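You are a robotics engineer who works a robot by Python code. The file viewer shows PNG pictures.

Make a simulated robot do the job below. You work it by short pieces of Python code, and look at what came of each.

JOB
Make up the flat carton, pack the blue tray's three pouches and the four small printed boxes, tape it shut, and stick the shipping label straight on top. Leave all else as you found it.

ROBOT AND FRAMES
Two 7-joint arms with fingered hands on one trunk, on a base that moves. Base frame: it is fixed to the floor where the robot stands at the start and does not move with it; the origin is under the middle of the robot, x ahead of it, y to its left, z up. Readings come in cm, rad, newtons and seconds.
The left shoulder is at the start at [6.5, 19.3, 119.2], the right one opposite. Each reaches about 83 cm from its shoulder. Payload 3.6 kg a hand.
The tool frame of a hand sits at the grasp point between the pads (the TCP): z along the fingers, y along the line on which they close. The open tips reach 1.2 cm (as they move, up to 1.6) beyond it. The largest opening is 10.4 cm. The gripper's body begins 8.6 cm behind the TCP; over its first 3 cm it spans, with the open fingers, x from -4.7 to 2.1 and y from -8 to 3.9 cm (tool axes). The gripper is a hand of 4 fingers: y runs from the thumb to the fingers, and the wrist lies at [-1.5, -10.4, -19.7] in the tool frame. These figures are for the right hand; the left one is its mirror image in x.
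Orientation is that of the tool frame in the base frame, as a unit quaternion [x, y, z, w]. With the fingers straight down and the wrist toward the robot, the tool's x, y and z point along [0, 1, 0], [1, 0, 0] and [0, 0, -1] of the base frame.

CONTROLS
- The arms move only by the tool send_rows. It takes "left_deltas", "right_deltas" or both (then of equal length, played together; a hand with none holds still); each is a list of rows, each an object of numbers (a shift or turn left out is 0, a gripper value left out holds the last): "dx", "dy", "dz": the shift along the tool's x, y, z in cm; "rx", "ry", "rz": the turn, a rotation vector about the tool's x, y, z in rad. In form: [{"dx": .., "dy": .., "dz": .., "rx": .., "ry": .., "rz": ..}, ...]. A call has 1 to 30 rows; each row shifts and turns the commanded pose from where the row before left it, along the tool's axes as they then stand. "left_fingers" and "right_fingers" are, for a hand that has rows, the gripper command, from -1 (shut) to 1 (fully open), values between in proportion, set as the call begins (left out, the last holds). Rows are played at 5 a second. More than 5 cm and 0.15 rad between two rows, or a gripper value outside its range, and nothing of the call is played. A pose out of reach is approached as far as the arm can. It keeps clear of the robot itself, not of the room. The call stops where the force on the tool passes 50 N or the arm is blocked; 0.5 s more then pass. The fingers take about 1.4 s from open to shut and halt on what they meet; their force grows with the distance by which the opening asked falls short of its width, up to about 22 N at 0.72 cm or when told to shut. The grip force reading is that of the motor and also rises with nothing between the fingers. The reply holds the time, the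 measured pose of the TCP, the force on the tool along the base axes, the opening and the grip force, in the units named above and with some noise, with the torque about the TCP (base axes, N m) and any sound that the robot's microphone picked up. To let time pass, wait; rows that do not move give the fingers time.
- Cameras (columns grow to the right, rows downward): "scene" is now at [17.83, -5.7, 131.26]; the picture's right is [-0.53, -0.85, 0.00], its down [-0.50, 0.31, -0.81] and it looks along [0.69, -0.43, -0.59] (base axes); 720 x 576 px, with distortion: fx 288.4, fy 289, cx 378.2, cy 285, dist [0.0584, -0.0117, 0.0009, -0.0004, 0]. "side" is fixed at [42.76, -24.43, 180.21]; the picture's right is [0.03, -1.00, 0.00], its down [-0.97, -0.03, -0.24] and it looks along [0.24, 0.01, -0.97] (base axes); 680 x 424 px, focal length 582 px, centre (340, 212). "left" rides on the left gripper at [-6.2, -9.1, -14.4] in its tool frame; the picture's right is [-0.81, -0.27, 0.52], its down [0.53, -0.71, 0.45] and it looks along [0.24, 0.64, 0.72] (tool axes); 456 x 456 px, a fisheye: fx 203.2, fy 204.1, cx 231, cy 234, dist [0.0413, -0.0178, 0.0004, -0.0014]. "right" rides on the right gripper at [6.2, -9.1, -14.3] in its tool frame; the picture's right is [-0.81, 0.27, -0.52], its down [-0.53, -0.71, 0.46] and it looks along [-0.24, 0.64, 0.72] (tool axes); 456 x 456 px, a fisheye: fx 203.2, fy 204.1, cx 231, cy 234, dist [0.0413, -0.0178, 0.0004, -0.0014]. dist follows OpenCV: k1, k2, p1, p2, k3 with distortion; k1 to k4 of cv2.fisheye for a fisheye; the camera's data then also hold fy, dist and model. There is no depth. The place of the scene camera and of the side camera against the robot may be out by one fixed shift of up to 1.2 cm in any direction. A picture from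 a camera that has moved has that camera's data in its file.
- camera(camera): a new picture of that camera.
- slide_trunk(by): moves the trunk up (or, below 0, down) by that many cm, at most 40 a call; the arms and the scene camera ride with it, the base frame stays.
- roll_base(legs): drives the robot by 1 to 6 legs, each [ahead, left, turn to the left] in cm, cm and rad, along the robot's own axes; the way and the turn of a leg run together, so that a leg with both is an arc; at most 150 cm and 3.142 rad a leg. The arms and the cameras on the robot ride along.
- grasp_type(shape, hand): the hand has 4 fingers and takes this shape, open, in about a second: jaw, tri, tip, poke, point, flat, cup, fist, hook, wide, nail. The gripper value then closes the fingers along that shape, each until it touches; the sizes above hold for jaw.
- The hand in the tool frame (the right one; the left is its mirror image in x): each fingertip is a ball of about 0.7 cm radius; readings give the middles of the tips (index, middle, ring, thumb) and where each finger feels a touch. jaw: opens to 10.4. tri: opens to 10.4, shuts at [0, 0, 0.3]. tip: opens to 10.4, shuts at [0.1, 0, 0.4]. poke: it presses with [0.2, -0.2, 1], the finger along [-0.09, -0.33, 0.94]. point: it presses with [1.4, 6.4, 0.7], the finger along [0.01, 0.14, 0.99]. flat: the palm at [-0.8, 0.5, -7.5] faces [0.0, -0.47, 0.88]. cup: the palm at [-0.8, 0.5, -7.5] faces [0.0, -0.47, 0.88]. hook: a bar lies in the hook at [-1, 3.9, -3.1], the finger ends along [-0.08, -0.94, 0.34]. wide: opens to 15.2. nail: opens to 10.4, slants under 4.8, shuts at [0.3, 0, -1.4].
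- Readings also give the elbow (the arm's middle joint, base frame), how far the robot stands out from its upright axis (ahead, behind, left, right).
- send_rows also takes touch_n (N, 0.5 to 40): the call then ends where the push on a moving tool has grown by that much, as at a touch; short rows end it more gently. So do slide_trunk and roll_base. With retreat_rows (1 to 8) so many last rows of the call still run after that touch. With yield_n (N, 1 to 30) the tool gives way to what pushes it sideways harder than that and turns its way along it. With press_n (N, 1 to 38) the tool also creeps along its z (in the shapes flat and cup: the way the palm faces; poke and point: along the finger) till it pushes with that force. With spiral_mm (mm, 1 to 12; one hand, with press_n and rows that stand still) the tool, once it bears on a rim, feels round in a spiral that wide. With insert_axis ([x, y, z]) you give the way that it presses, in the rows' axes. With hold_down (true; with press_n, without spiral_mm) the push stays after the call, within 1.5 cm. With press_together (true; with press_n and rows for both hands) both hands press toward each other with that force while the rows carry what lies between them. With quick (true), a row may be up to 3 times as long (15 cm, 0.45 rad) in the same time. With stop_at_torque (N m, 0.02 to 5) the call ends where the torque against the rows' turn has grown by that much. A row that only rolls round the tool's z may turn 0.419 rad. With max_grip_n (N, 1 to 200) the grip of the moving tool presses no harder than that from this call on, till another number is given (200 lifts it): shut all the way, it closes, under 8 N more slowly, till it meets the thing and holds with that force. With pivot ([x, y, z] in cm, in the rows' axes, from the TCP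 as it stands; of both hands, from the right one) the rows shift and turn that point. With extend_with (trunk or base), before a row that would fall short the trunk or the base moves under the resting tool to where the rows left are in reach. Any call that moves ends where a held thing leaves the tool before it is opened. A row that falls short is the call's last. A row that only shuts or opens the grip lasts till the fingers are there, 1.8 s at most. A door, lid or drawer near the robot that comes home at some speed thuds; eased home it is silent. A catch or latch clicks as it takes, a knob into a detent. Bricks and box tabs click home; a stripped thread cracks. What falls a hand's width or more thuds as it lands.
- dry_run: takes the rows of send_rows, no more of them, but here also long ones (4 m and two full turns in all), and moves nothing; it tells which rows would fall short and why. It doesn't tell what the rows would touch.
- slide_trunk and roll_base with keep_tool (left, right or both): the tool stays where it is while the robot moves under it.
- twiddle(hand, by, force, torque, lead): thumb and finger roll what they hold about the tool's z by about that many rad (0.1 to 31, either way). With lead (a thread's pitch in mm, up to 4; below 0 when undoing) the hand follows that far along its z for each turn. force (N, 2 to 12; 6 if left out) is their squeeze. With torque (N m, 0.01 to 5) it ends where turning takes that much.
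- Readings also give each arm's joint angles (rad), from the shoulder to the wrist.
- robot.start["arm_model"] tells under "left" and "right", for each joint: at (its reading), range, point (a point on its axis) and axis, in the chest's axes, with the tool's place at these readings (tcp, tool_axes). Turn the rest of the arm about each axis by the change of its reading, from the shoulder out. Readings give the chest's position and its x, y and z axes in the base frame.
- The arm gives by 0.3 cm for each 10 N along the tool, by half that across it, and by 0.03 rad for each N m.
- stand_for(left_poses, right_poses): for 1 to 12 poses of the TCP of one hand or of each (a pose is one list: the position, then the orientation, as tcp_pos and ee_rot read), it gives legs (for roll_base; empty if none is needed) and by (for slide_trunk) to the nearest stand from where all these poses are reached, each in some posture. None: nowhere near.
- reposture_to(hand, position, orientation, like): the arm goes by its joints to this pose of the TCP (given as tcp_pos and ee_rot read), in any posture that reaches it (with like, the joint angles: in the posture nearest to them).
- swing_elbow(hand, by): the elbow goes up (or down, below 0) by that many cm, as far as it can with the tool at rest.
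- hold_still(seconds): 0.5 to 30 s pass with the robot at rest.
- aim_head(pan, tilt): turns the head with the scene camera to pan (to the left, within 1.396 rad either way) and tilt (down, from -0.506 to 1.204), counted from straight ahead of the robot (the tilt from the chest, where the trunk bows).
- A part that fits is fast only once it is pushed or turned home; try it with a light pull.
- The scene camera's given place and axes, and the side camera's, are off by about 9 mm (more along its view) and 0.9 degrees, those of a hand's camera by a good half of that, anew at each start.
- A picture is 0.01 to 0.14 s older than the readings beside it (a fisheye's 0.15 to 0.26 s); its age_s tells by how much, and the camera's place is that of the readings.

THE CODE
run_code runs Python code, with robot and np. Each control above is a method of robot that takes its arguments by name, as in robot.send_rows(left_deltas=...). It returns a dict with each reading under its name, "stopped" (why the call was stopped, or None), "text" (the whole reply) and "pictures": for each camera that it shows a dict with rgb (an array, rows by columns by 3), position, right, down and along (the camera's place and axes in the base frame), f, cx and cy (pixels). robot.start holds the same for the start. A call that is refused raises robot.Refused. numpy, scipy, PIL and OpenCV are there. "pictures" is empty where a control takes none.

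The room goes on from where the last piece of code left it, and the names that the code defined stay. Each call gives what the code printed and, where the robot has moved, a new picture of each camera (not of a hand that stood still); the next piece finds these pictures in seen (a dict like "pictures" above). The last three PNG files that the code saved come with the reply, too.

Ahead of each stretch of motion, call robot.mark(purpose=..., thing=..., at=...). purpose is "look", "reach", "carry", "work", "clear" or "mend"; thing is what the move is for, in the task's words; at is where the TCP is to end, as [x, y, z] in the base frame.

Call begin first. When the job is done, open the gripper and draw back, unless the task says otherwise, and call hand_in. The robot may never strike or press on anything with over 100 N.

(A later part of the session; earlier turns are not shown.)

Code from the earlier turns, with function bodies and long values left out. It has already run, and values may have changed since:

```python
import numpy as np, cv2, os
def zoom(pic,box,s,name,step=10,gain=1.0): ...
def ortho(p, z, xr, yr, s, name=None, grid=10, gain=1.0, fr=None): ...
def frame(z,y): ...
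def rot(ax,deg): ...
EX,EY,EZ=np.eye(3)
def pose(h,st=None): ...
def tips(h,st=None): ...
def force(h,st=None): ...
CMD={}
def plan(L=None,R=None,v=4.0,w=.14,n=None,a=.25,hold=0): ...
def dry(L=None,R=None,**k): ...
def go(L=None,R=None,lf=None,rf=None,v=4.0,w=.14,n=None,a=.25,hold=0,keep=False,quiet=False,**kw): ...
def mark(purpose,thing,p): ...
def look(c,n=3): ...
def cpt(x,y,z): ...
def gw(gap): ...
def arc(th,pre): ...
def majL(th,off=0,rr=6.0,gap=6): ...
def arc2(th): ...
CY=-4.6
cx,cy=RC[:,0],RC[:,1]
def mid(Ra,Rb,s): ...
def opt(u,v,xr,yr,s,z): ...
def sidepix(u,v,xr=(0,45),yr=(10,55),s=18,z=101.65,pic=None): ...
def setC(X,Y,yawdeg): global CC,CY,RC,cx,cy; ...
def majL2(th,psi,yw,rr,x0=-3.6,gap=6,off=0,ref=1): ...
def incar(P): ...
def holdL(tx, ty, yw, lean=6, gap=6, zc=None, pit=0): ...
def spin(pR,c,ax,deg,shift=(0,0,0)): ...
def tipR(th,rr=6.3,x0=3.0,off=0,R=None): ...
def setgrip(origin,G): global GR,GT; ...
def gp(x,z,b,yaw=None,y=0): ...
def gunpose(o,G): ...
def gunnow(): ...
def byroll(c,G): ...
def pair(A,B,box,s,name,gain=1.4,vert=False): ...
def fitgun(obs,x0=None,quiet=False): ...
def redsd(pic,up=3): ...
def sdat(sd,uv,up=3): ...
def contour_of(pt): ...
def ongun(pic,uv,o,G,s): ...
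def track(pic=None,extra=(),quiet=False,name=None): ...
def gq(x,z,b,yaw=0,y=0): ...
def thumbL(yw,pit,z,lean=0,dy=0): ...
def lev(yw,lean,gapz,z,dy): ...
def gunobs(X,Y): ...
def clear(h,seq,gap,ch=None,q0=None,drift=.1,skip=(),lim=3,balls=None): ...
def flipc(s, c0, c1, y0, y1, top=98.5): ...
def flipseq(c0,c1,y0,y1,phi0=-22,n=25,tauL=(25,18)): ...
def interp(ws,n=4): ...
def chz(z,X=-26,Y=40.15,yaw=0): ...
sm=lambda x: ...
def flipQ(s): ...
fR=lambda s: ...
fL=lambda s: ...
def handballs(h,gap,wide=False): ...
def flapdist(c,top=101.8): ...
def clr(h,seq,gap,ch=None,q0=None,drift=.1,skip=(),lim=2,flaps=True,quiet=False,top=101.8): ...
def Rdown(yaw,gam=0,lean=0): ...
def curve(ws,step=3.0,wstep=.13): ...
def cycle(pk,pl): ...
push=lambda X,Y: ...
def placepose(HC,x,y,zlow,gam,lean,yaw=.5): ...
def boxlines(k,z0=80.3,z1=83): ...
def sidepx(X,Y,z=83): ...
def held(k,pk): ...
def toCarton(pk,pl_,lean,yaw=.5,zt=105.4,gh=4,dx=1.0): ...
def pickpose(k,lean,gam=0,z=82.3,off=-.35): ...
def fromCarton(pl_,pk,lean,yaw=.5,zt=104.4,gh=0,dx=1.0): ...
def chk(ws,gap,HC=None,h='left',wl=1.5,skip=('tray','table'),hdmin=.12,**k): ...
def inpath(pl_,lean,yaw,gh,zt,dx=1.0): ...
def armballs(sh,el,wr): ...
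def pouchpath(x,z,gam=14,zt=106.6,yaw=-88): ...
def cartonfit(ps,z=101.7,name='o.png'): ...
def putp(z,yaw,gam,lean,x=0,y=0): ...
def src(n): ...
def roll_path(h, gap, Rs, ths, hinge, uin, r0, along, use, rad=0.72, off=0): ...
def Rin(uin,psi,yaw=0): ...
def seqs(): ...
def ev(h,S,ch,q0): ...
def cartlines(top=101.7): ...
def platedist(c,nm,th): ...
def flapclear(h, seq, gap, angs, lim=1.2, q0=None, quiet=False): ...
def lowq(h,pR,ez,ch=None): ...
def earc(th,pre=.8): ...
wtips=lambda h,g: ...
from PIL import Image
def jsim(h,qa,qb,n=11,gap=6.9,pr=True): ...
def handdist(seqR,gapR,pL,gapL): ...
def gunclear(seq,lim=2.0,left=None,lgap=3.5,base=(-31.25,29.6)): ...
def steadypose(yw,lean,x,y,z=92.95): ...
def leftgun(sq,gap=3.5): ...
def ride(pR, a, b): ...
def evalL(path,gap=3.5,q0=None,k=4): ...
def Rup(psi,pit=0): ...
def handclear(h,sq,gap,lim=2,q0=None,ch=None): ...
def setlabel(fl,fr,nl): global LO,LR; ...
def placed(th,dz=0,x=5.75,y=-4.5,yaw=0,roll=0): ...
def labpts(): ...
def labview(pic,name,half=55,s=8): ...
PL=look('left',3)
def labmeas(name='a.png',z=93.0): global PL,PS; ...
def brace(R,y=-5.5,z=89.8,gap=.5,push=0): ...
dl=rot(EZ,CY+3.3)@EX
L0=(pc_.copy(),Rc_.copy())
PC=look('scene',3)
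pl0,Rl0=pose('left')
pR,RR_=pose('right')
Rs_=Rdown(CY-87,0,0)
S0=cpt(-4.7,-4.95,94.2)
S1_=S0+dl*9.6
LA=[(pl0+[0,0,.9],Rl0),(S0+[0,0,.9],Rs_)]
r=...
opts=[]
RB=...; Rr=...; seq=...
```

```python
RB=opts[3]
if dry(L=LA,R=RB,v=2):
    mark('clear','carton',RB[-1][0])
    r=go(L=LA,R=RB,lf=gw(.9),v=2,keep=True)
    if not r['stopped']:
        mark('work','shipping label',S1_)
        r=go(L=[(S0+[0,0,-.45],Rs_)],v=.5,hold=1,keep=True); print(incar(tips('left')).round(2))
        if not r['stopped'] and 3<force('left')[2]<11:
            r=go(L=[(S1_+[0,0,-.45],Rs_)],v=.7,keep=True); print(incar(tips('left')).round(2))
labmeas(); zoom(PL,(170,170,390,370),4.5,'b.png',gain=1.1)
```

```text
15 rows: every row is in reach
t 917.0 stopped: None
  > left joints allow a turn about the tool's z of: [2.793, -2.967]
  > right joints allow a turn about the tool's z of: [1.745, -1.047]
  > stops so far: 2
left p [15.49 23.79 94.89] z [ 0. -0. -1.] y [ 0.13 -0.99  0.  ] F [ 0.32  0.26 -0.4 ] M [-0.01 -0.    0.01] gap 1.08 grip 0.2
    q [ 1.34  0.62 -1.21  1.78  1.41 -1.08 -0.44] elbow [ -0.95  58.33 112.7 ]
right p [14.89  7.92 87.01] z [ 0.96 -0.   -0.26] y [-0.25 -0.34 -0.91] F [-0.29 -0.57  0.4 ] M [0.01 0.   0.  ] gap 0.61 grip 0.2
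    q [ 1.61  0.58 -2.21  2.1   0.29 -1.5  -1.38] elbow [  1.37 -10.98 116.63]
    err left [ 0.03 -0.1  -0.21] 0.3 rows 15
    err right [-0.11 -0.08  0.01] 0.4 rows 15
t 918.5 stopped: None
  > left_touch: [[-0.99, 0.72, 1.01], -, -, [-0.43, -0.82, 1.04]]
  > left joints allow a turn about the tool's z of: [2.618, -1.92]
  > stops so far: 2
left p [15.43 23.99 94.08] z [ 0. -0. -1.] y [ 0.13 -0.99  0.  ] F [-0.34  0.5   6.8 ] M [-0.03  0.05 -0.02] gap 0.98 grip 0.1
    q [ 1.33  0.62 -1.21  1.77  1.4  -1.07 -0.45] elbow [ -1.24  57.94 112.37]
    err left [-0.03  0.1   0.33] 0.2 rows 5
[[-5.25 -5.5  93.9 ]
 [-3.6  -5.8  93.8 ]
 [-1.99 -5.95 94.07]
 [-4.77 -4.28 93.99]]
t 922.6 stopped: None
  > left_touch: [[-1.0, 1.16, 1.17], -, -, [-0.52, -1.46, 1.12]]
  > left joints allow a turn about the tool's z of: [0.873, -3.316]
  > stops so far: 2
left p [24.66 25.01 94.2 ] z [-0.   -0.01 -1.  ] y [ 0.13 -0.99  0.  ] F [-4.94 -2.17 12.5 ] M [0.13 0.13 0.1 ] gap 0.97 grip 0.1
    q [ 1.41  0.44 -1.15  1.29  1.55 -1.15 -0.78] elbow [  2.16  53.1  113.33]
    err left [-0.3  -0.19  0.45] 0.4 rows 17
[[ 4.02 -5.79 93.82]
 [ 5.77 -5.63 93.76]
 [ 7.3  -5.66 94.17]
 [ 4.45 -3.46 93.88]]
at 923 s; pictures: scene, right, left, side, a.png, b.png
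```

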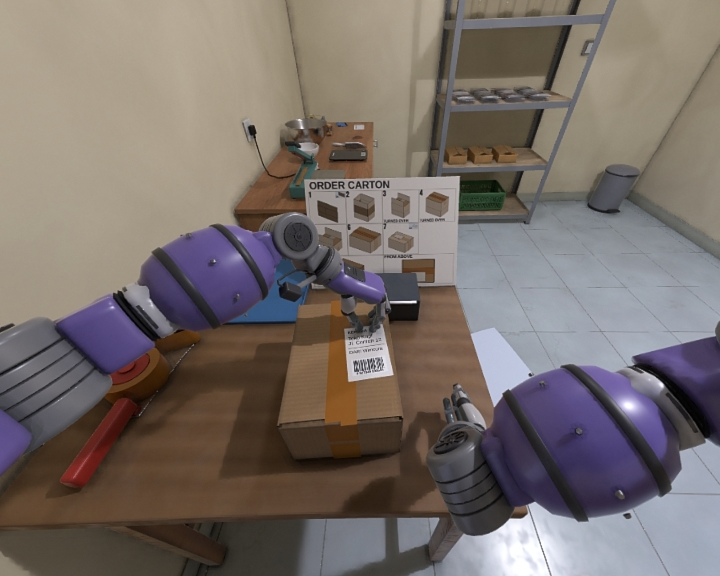

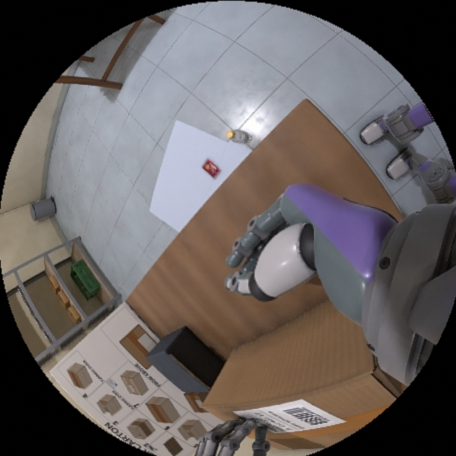

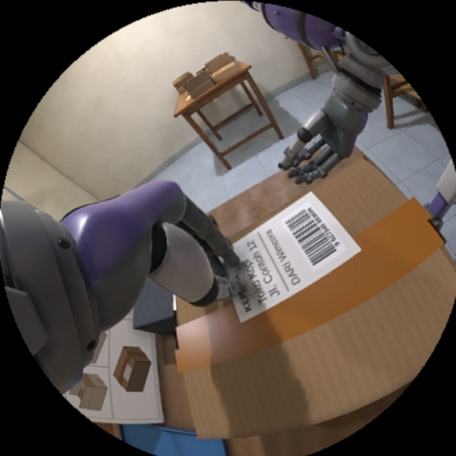

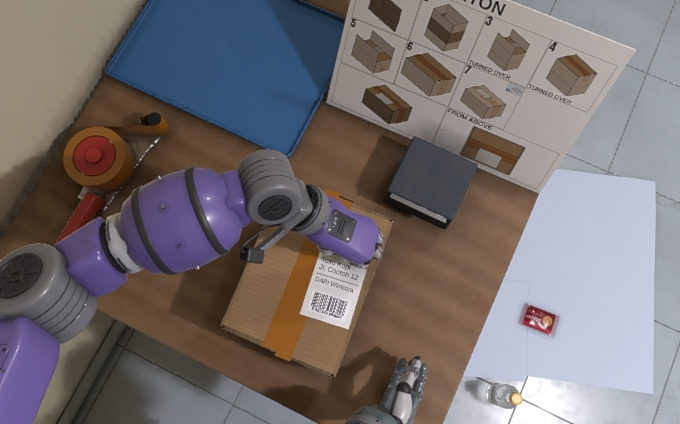

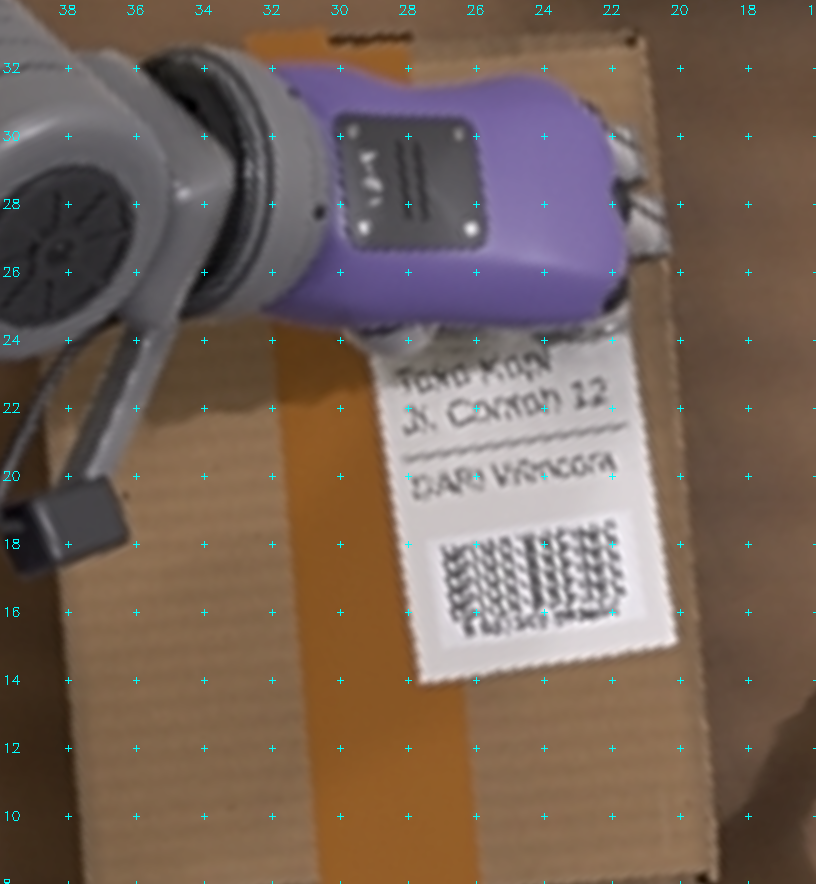

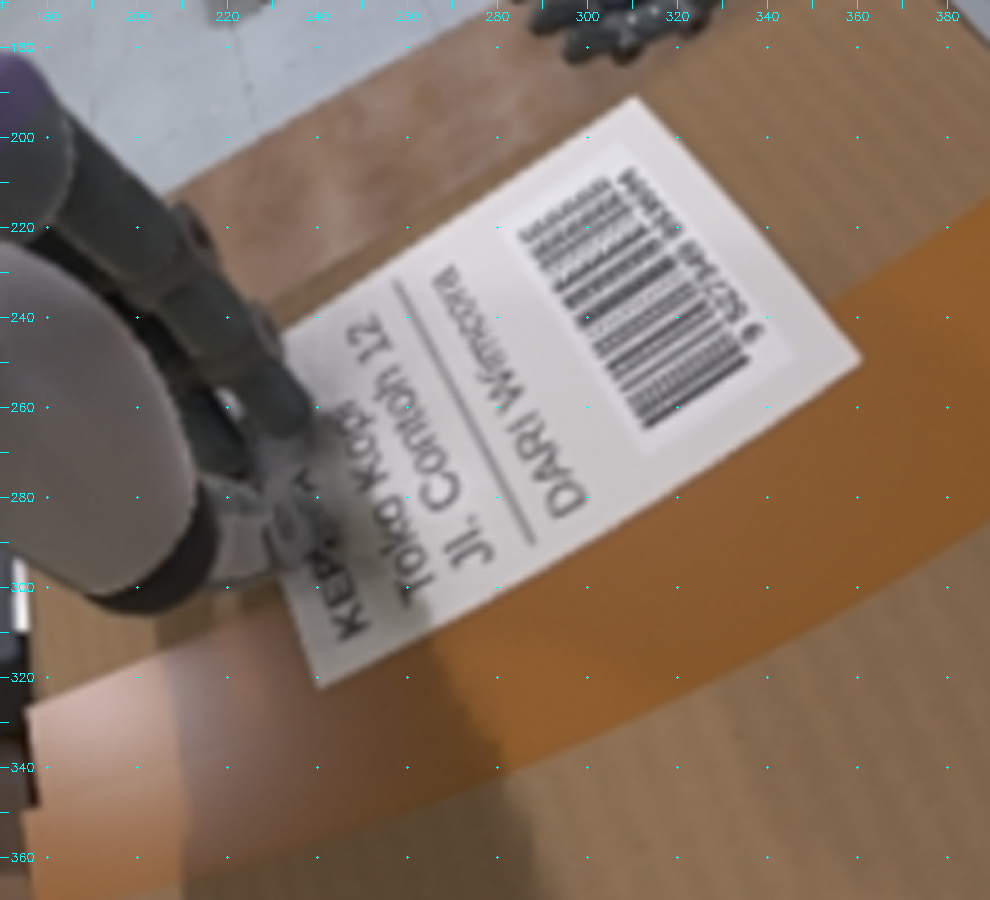

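```python
pc_,Rc_=CMD['left']; pR,RR_=pose('right'); CMD.pop('right',None)
LE=[(pc_-dl*.3+[0,0,2.5],Rc_),(cpt(3,5,101),Rdown(CY-70,0,0)),(np.array([22,47,103]),Rdown(-40,0,0))]
RE=[(pR+[3,-4,7],RR_)]
rows,seq=plan(L=LE,R=RE,v=2.5); xl=handclear('left',seq['left'][3:],6,lim=2); xr=handclear('right',seq['right'],6,lim=1.5); print(max(t[2][1] for t in xl))
if max(t[2][1] for t in xl)<71 and dry(L=LE,R=RE,v=2.5):
    mark('clear','shipping label',LE[-1][0])
    r=go(L=LE[:1],v=1.2,lf=gw(1.5),keep=True,quiet=True); print(r['stopped'])
    r=go(L=LE[1:],R=RE,v=2.5,lf=gw(8),rf=gw(6))
PS=look('side',8); PC=look('scene',5); PL=look('left',3); PR=look('right',3)
ortho(PS,93,(4,36),(16,42),32,'a.png',grid=2,gain=1.05); zoom(PC,(260,270,430,470),5,'b.png',gain=1.2); Image.fromarray(PL['rgb']).resize((1000,1000),Image.LANCZOS).save('c.png')
```

```text
left n 13 err 0.01 m 0.71 j4 min|q6| 1.07 q [ 1.37  1.11 -1.01  1.8   1.43 -1.07 -0.1 ] el [-10.  69. 119.] {}
right n 16 err 0.01 m 0.29 j4 min|q6| 1.43 q [ 1.82  0.76 -2.18  2.22  0.42 -1.43 -1.53] el [ -0. -16. 123.] {('table', 'k3'): (1.4, 0)}
68.96753462483892
16 rows: every row is in reach
None
t 927.8 stopped: None
  > left joints allow a turn about the tool's z of: [2.793, -2.967]
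  > right joints allow a turn about the tool's z of: [1.571, -1.047]
  > stops so far: 2
left p [ 21.94  46.88 102.73] z [-0.   -0.01 -1.  ] y [ 0.77 -0.64  0.  ] F [-0.41 -0.08  0.6 ] M [-0.02 -0.01  0.03] gap 7.98 grip 0.1
    q [ 1.36  1.11 -1.01  1.81  1.43 -1.05 -0.09] elbow [-10.43  69.27 119.33]
right p [17.87  3.93 93.82] z [ 0.96 -0.   -0.27] y [-0.25 -0.35 -0.9 ] F [0.05 0.13 0.5 ] M [0.01 0.02 0.05] gap 5.87 grip 0.1
    q [ 1.81  0.76 -2.18  2.22  0.41 -1.43 -1.54] elbow [ -0.67 -16.17 122.37]
    err left [-0.06 -0.12 -0.27] 0.3 rows 12
    err right [-0.06 -0.02 -0.2 ] 0.2 rows 12
at 931 s; pictures: scene, right, left, side, a.png, b.png, c.png
```

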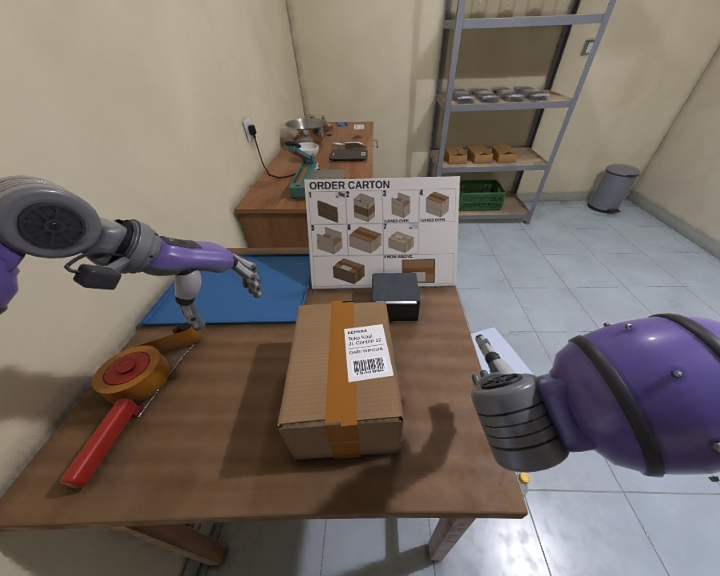

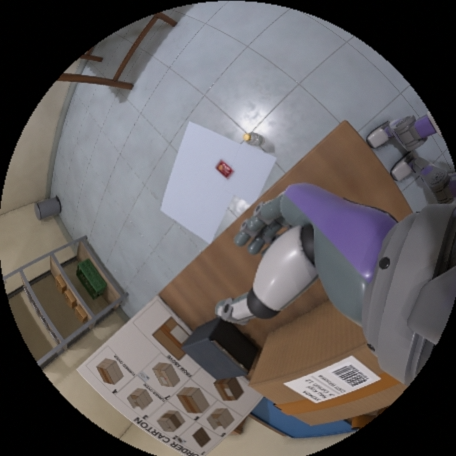

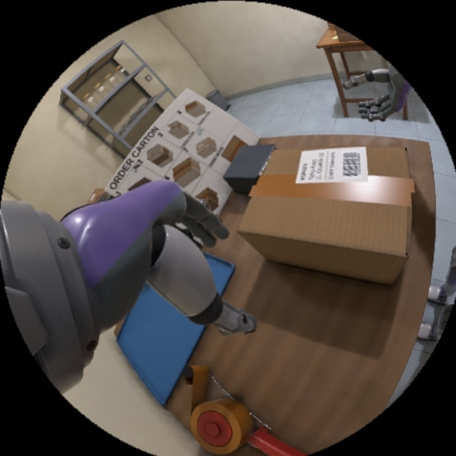

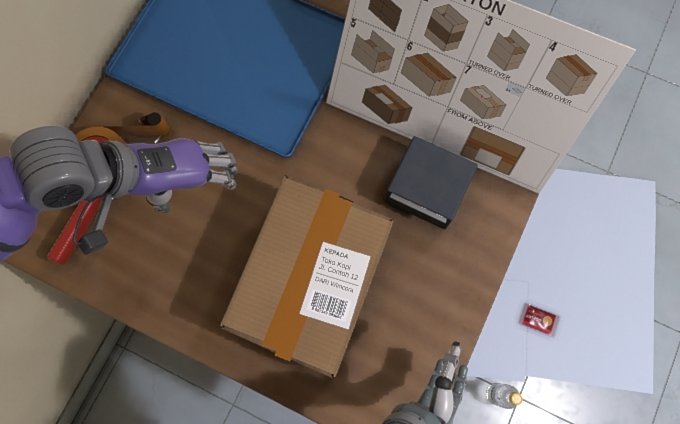

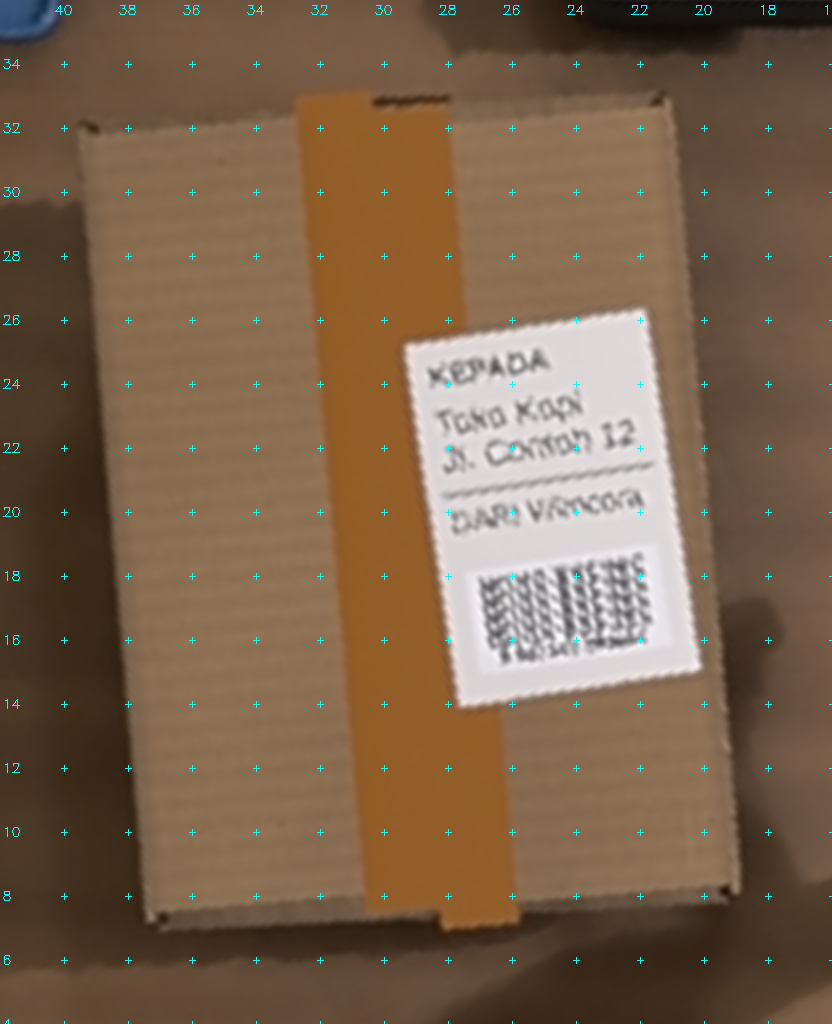

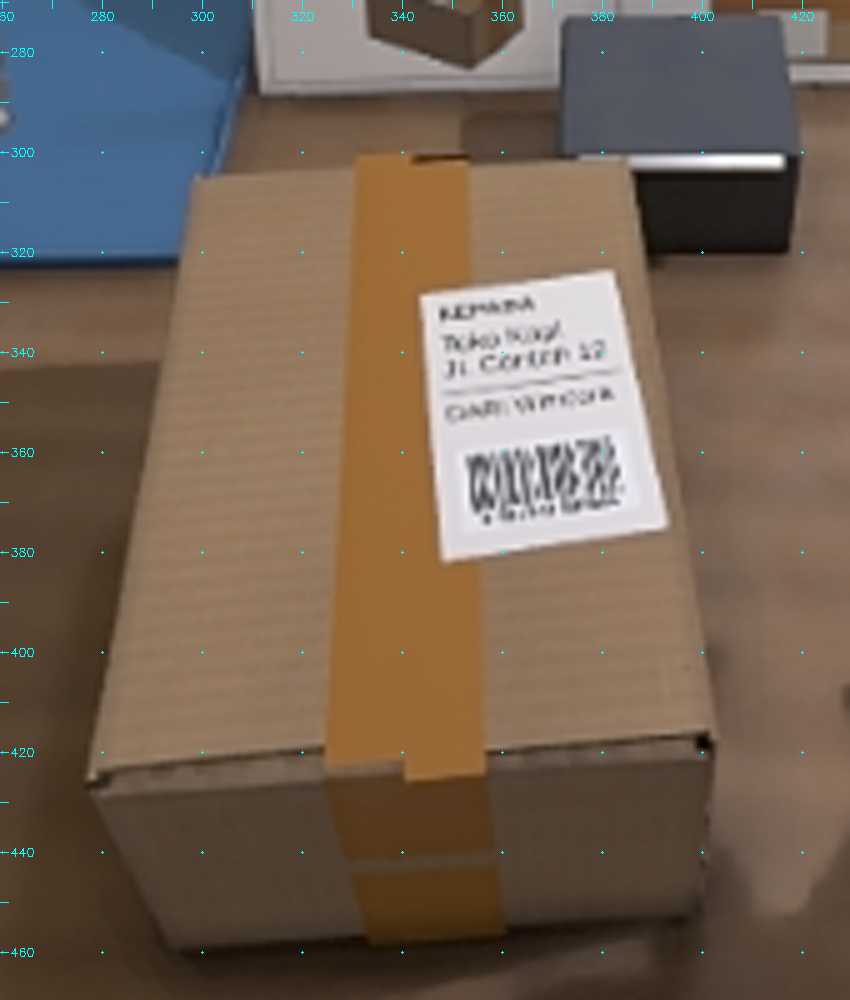

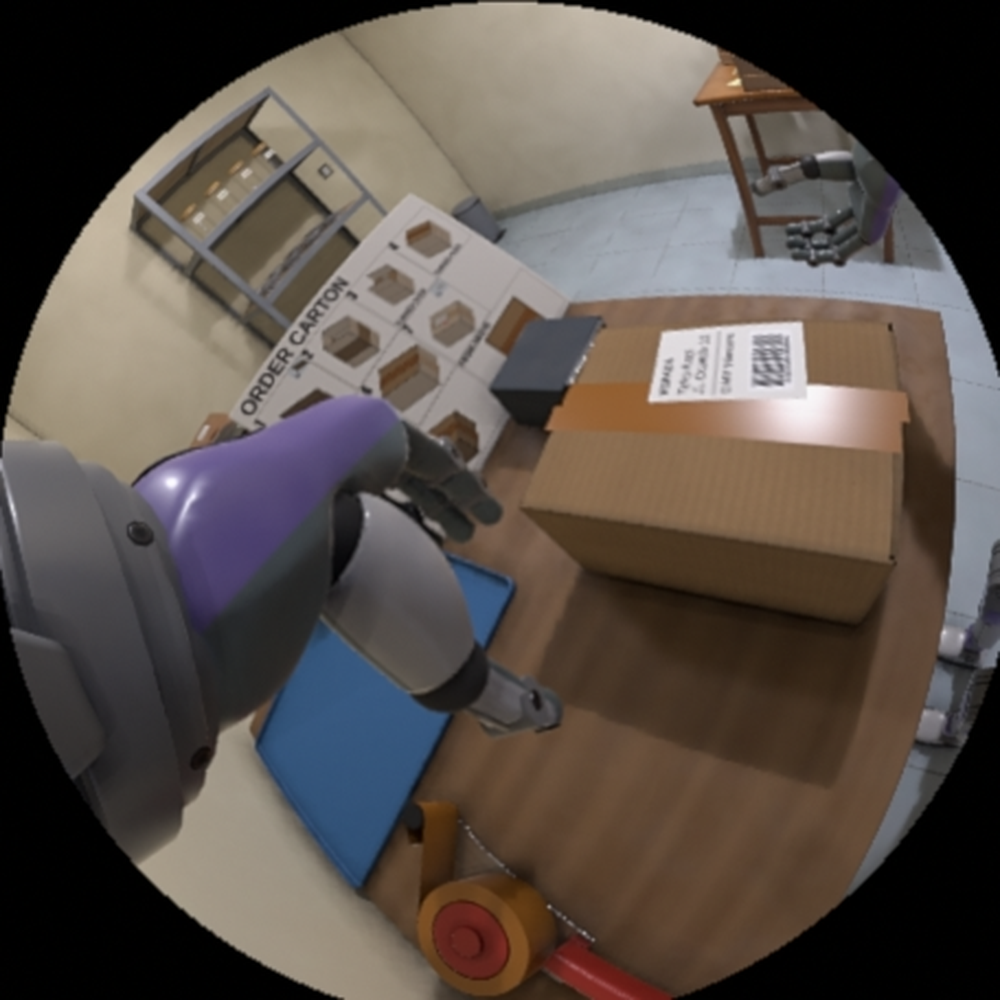

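```python
s0=robot.start['pictures']['side']['rgb']
Image.fromarray(np.vstack([s0,PS['rgb']])).resize((1020,1272),Image.LANCZOS).save('a.png')
import cv2
im=ortho(PS,93,(4,36),(16,42),32,None,grid=100,gain=1.0); g=np.array(im)[...,2].astype(float)
m=(g>170).astype(np.uint8); m[:200]=0; c=max(cv2.findContours(m,cv2.RETR_EXTERNAL,cv2.CHAIN_APPROX_NONE)[0],key=cv2.contourArea); rect=cv2.minAreaRect(c); print('label',np.array(rect[1])/32,rect[2])
print('carton right edge deg',np.degrees(np.arctan2(21.05-18.85,33.0-8.1)).round(1),'left',np.degrees(np.arctan2(39.5-37.4,32.1-7.1)).round(1))
zoom(PS,(305,175,370,220),14,'b.png',gain=1.6); print(force('left'),force('right'))
```

```text
label [11.44  7.63] 81.25383758544922
carton right edge deg 5.0 left 4.8
[-0.41 -0.08  0.6 ] [0.05 0.13 0.5 ]
at 931 s; pictures: a.png, b.png
```

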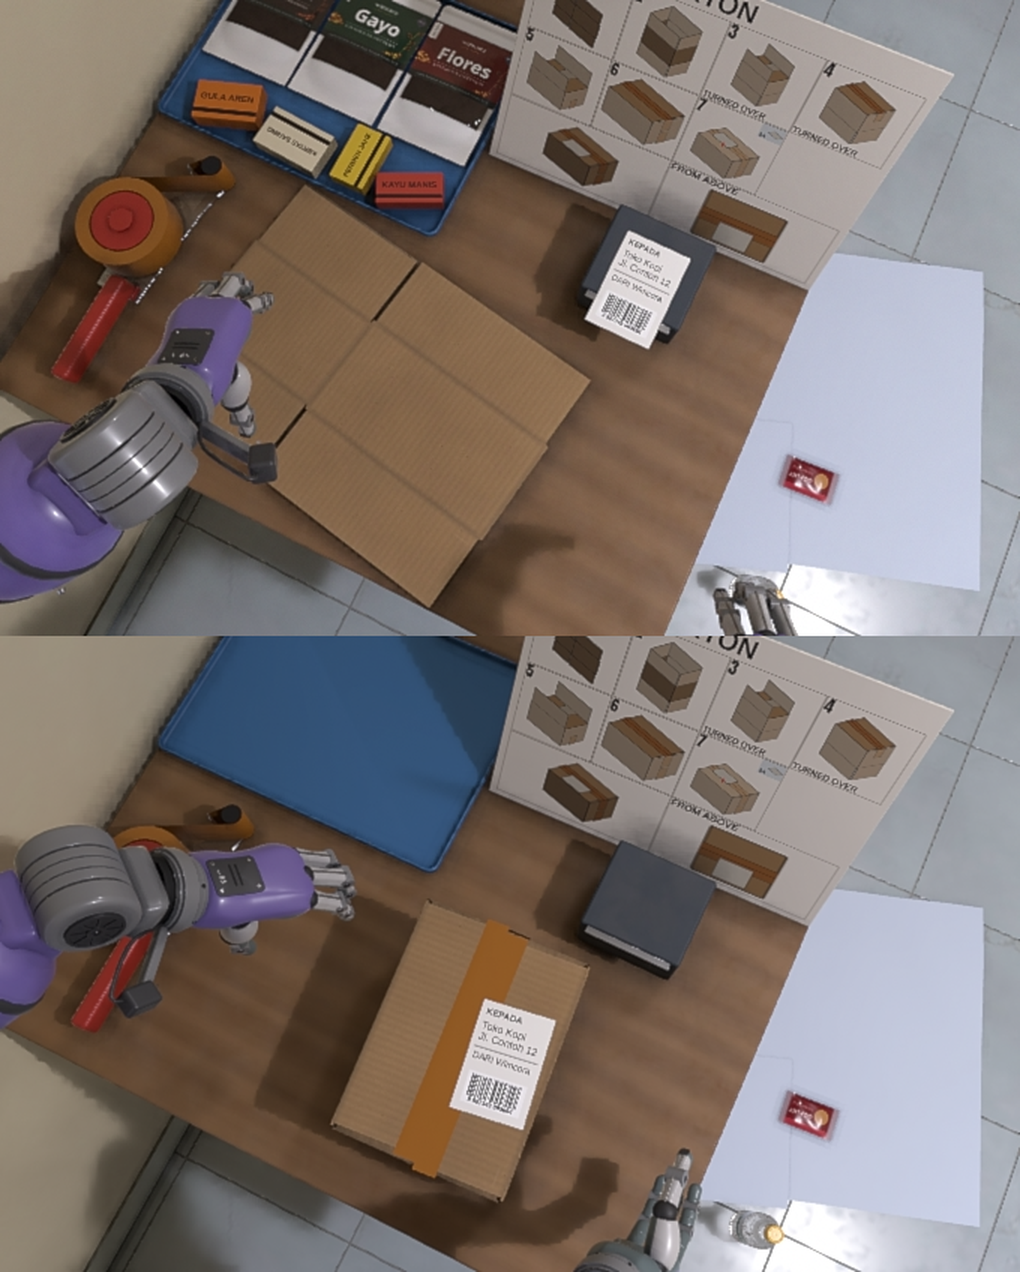

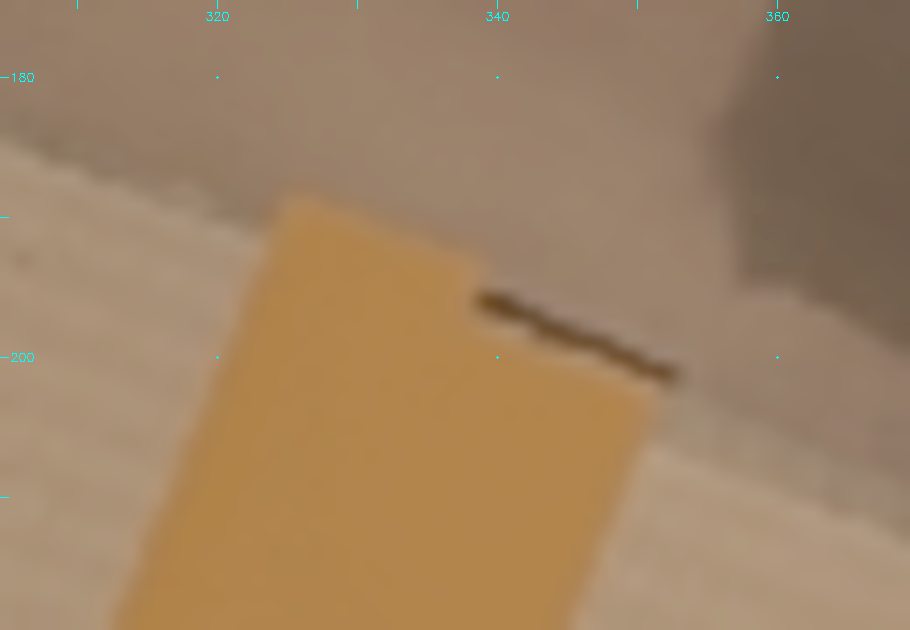

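Request:
hand_in()

```text
Handed in.
```

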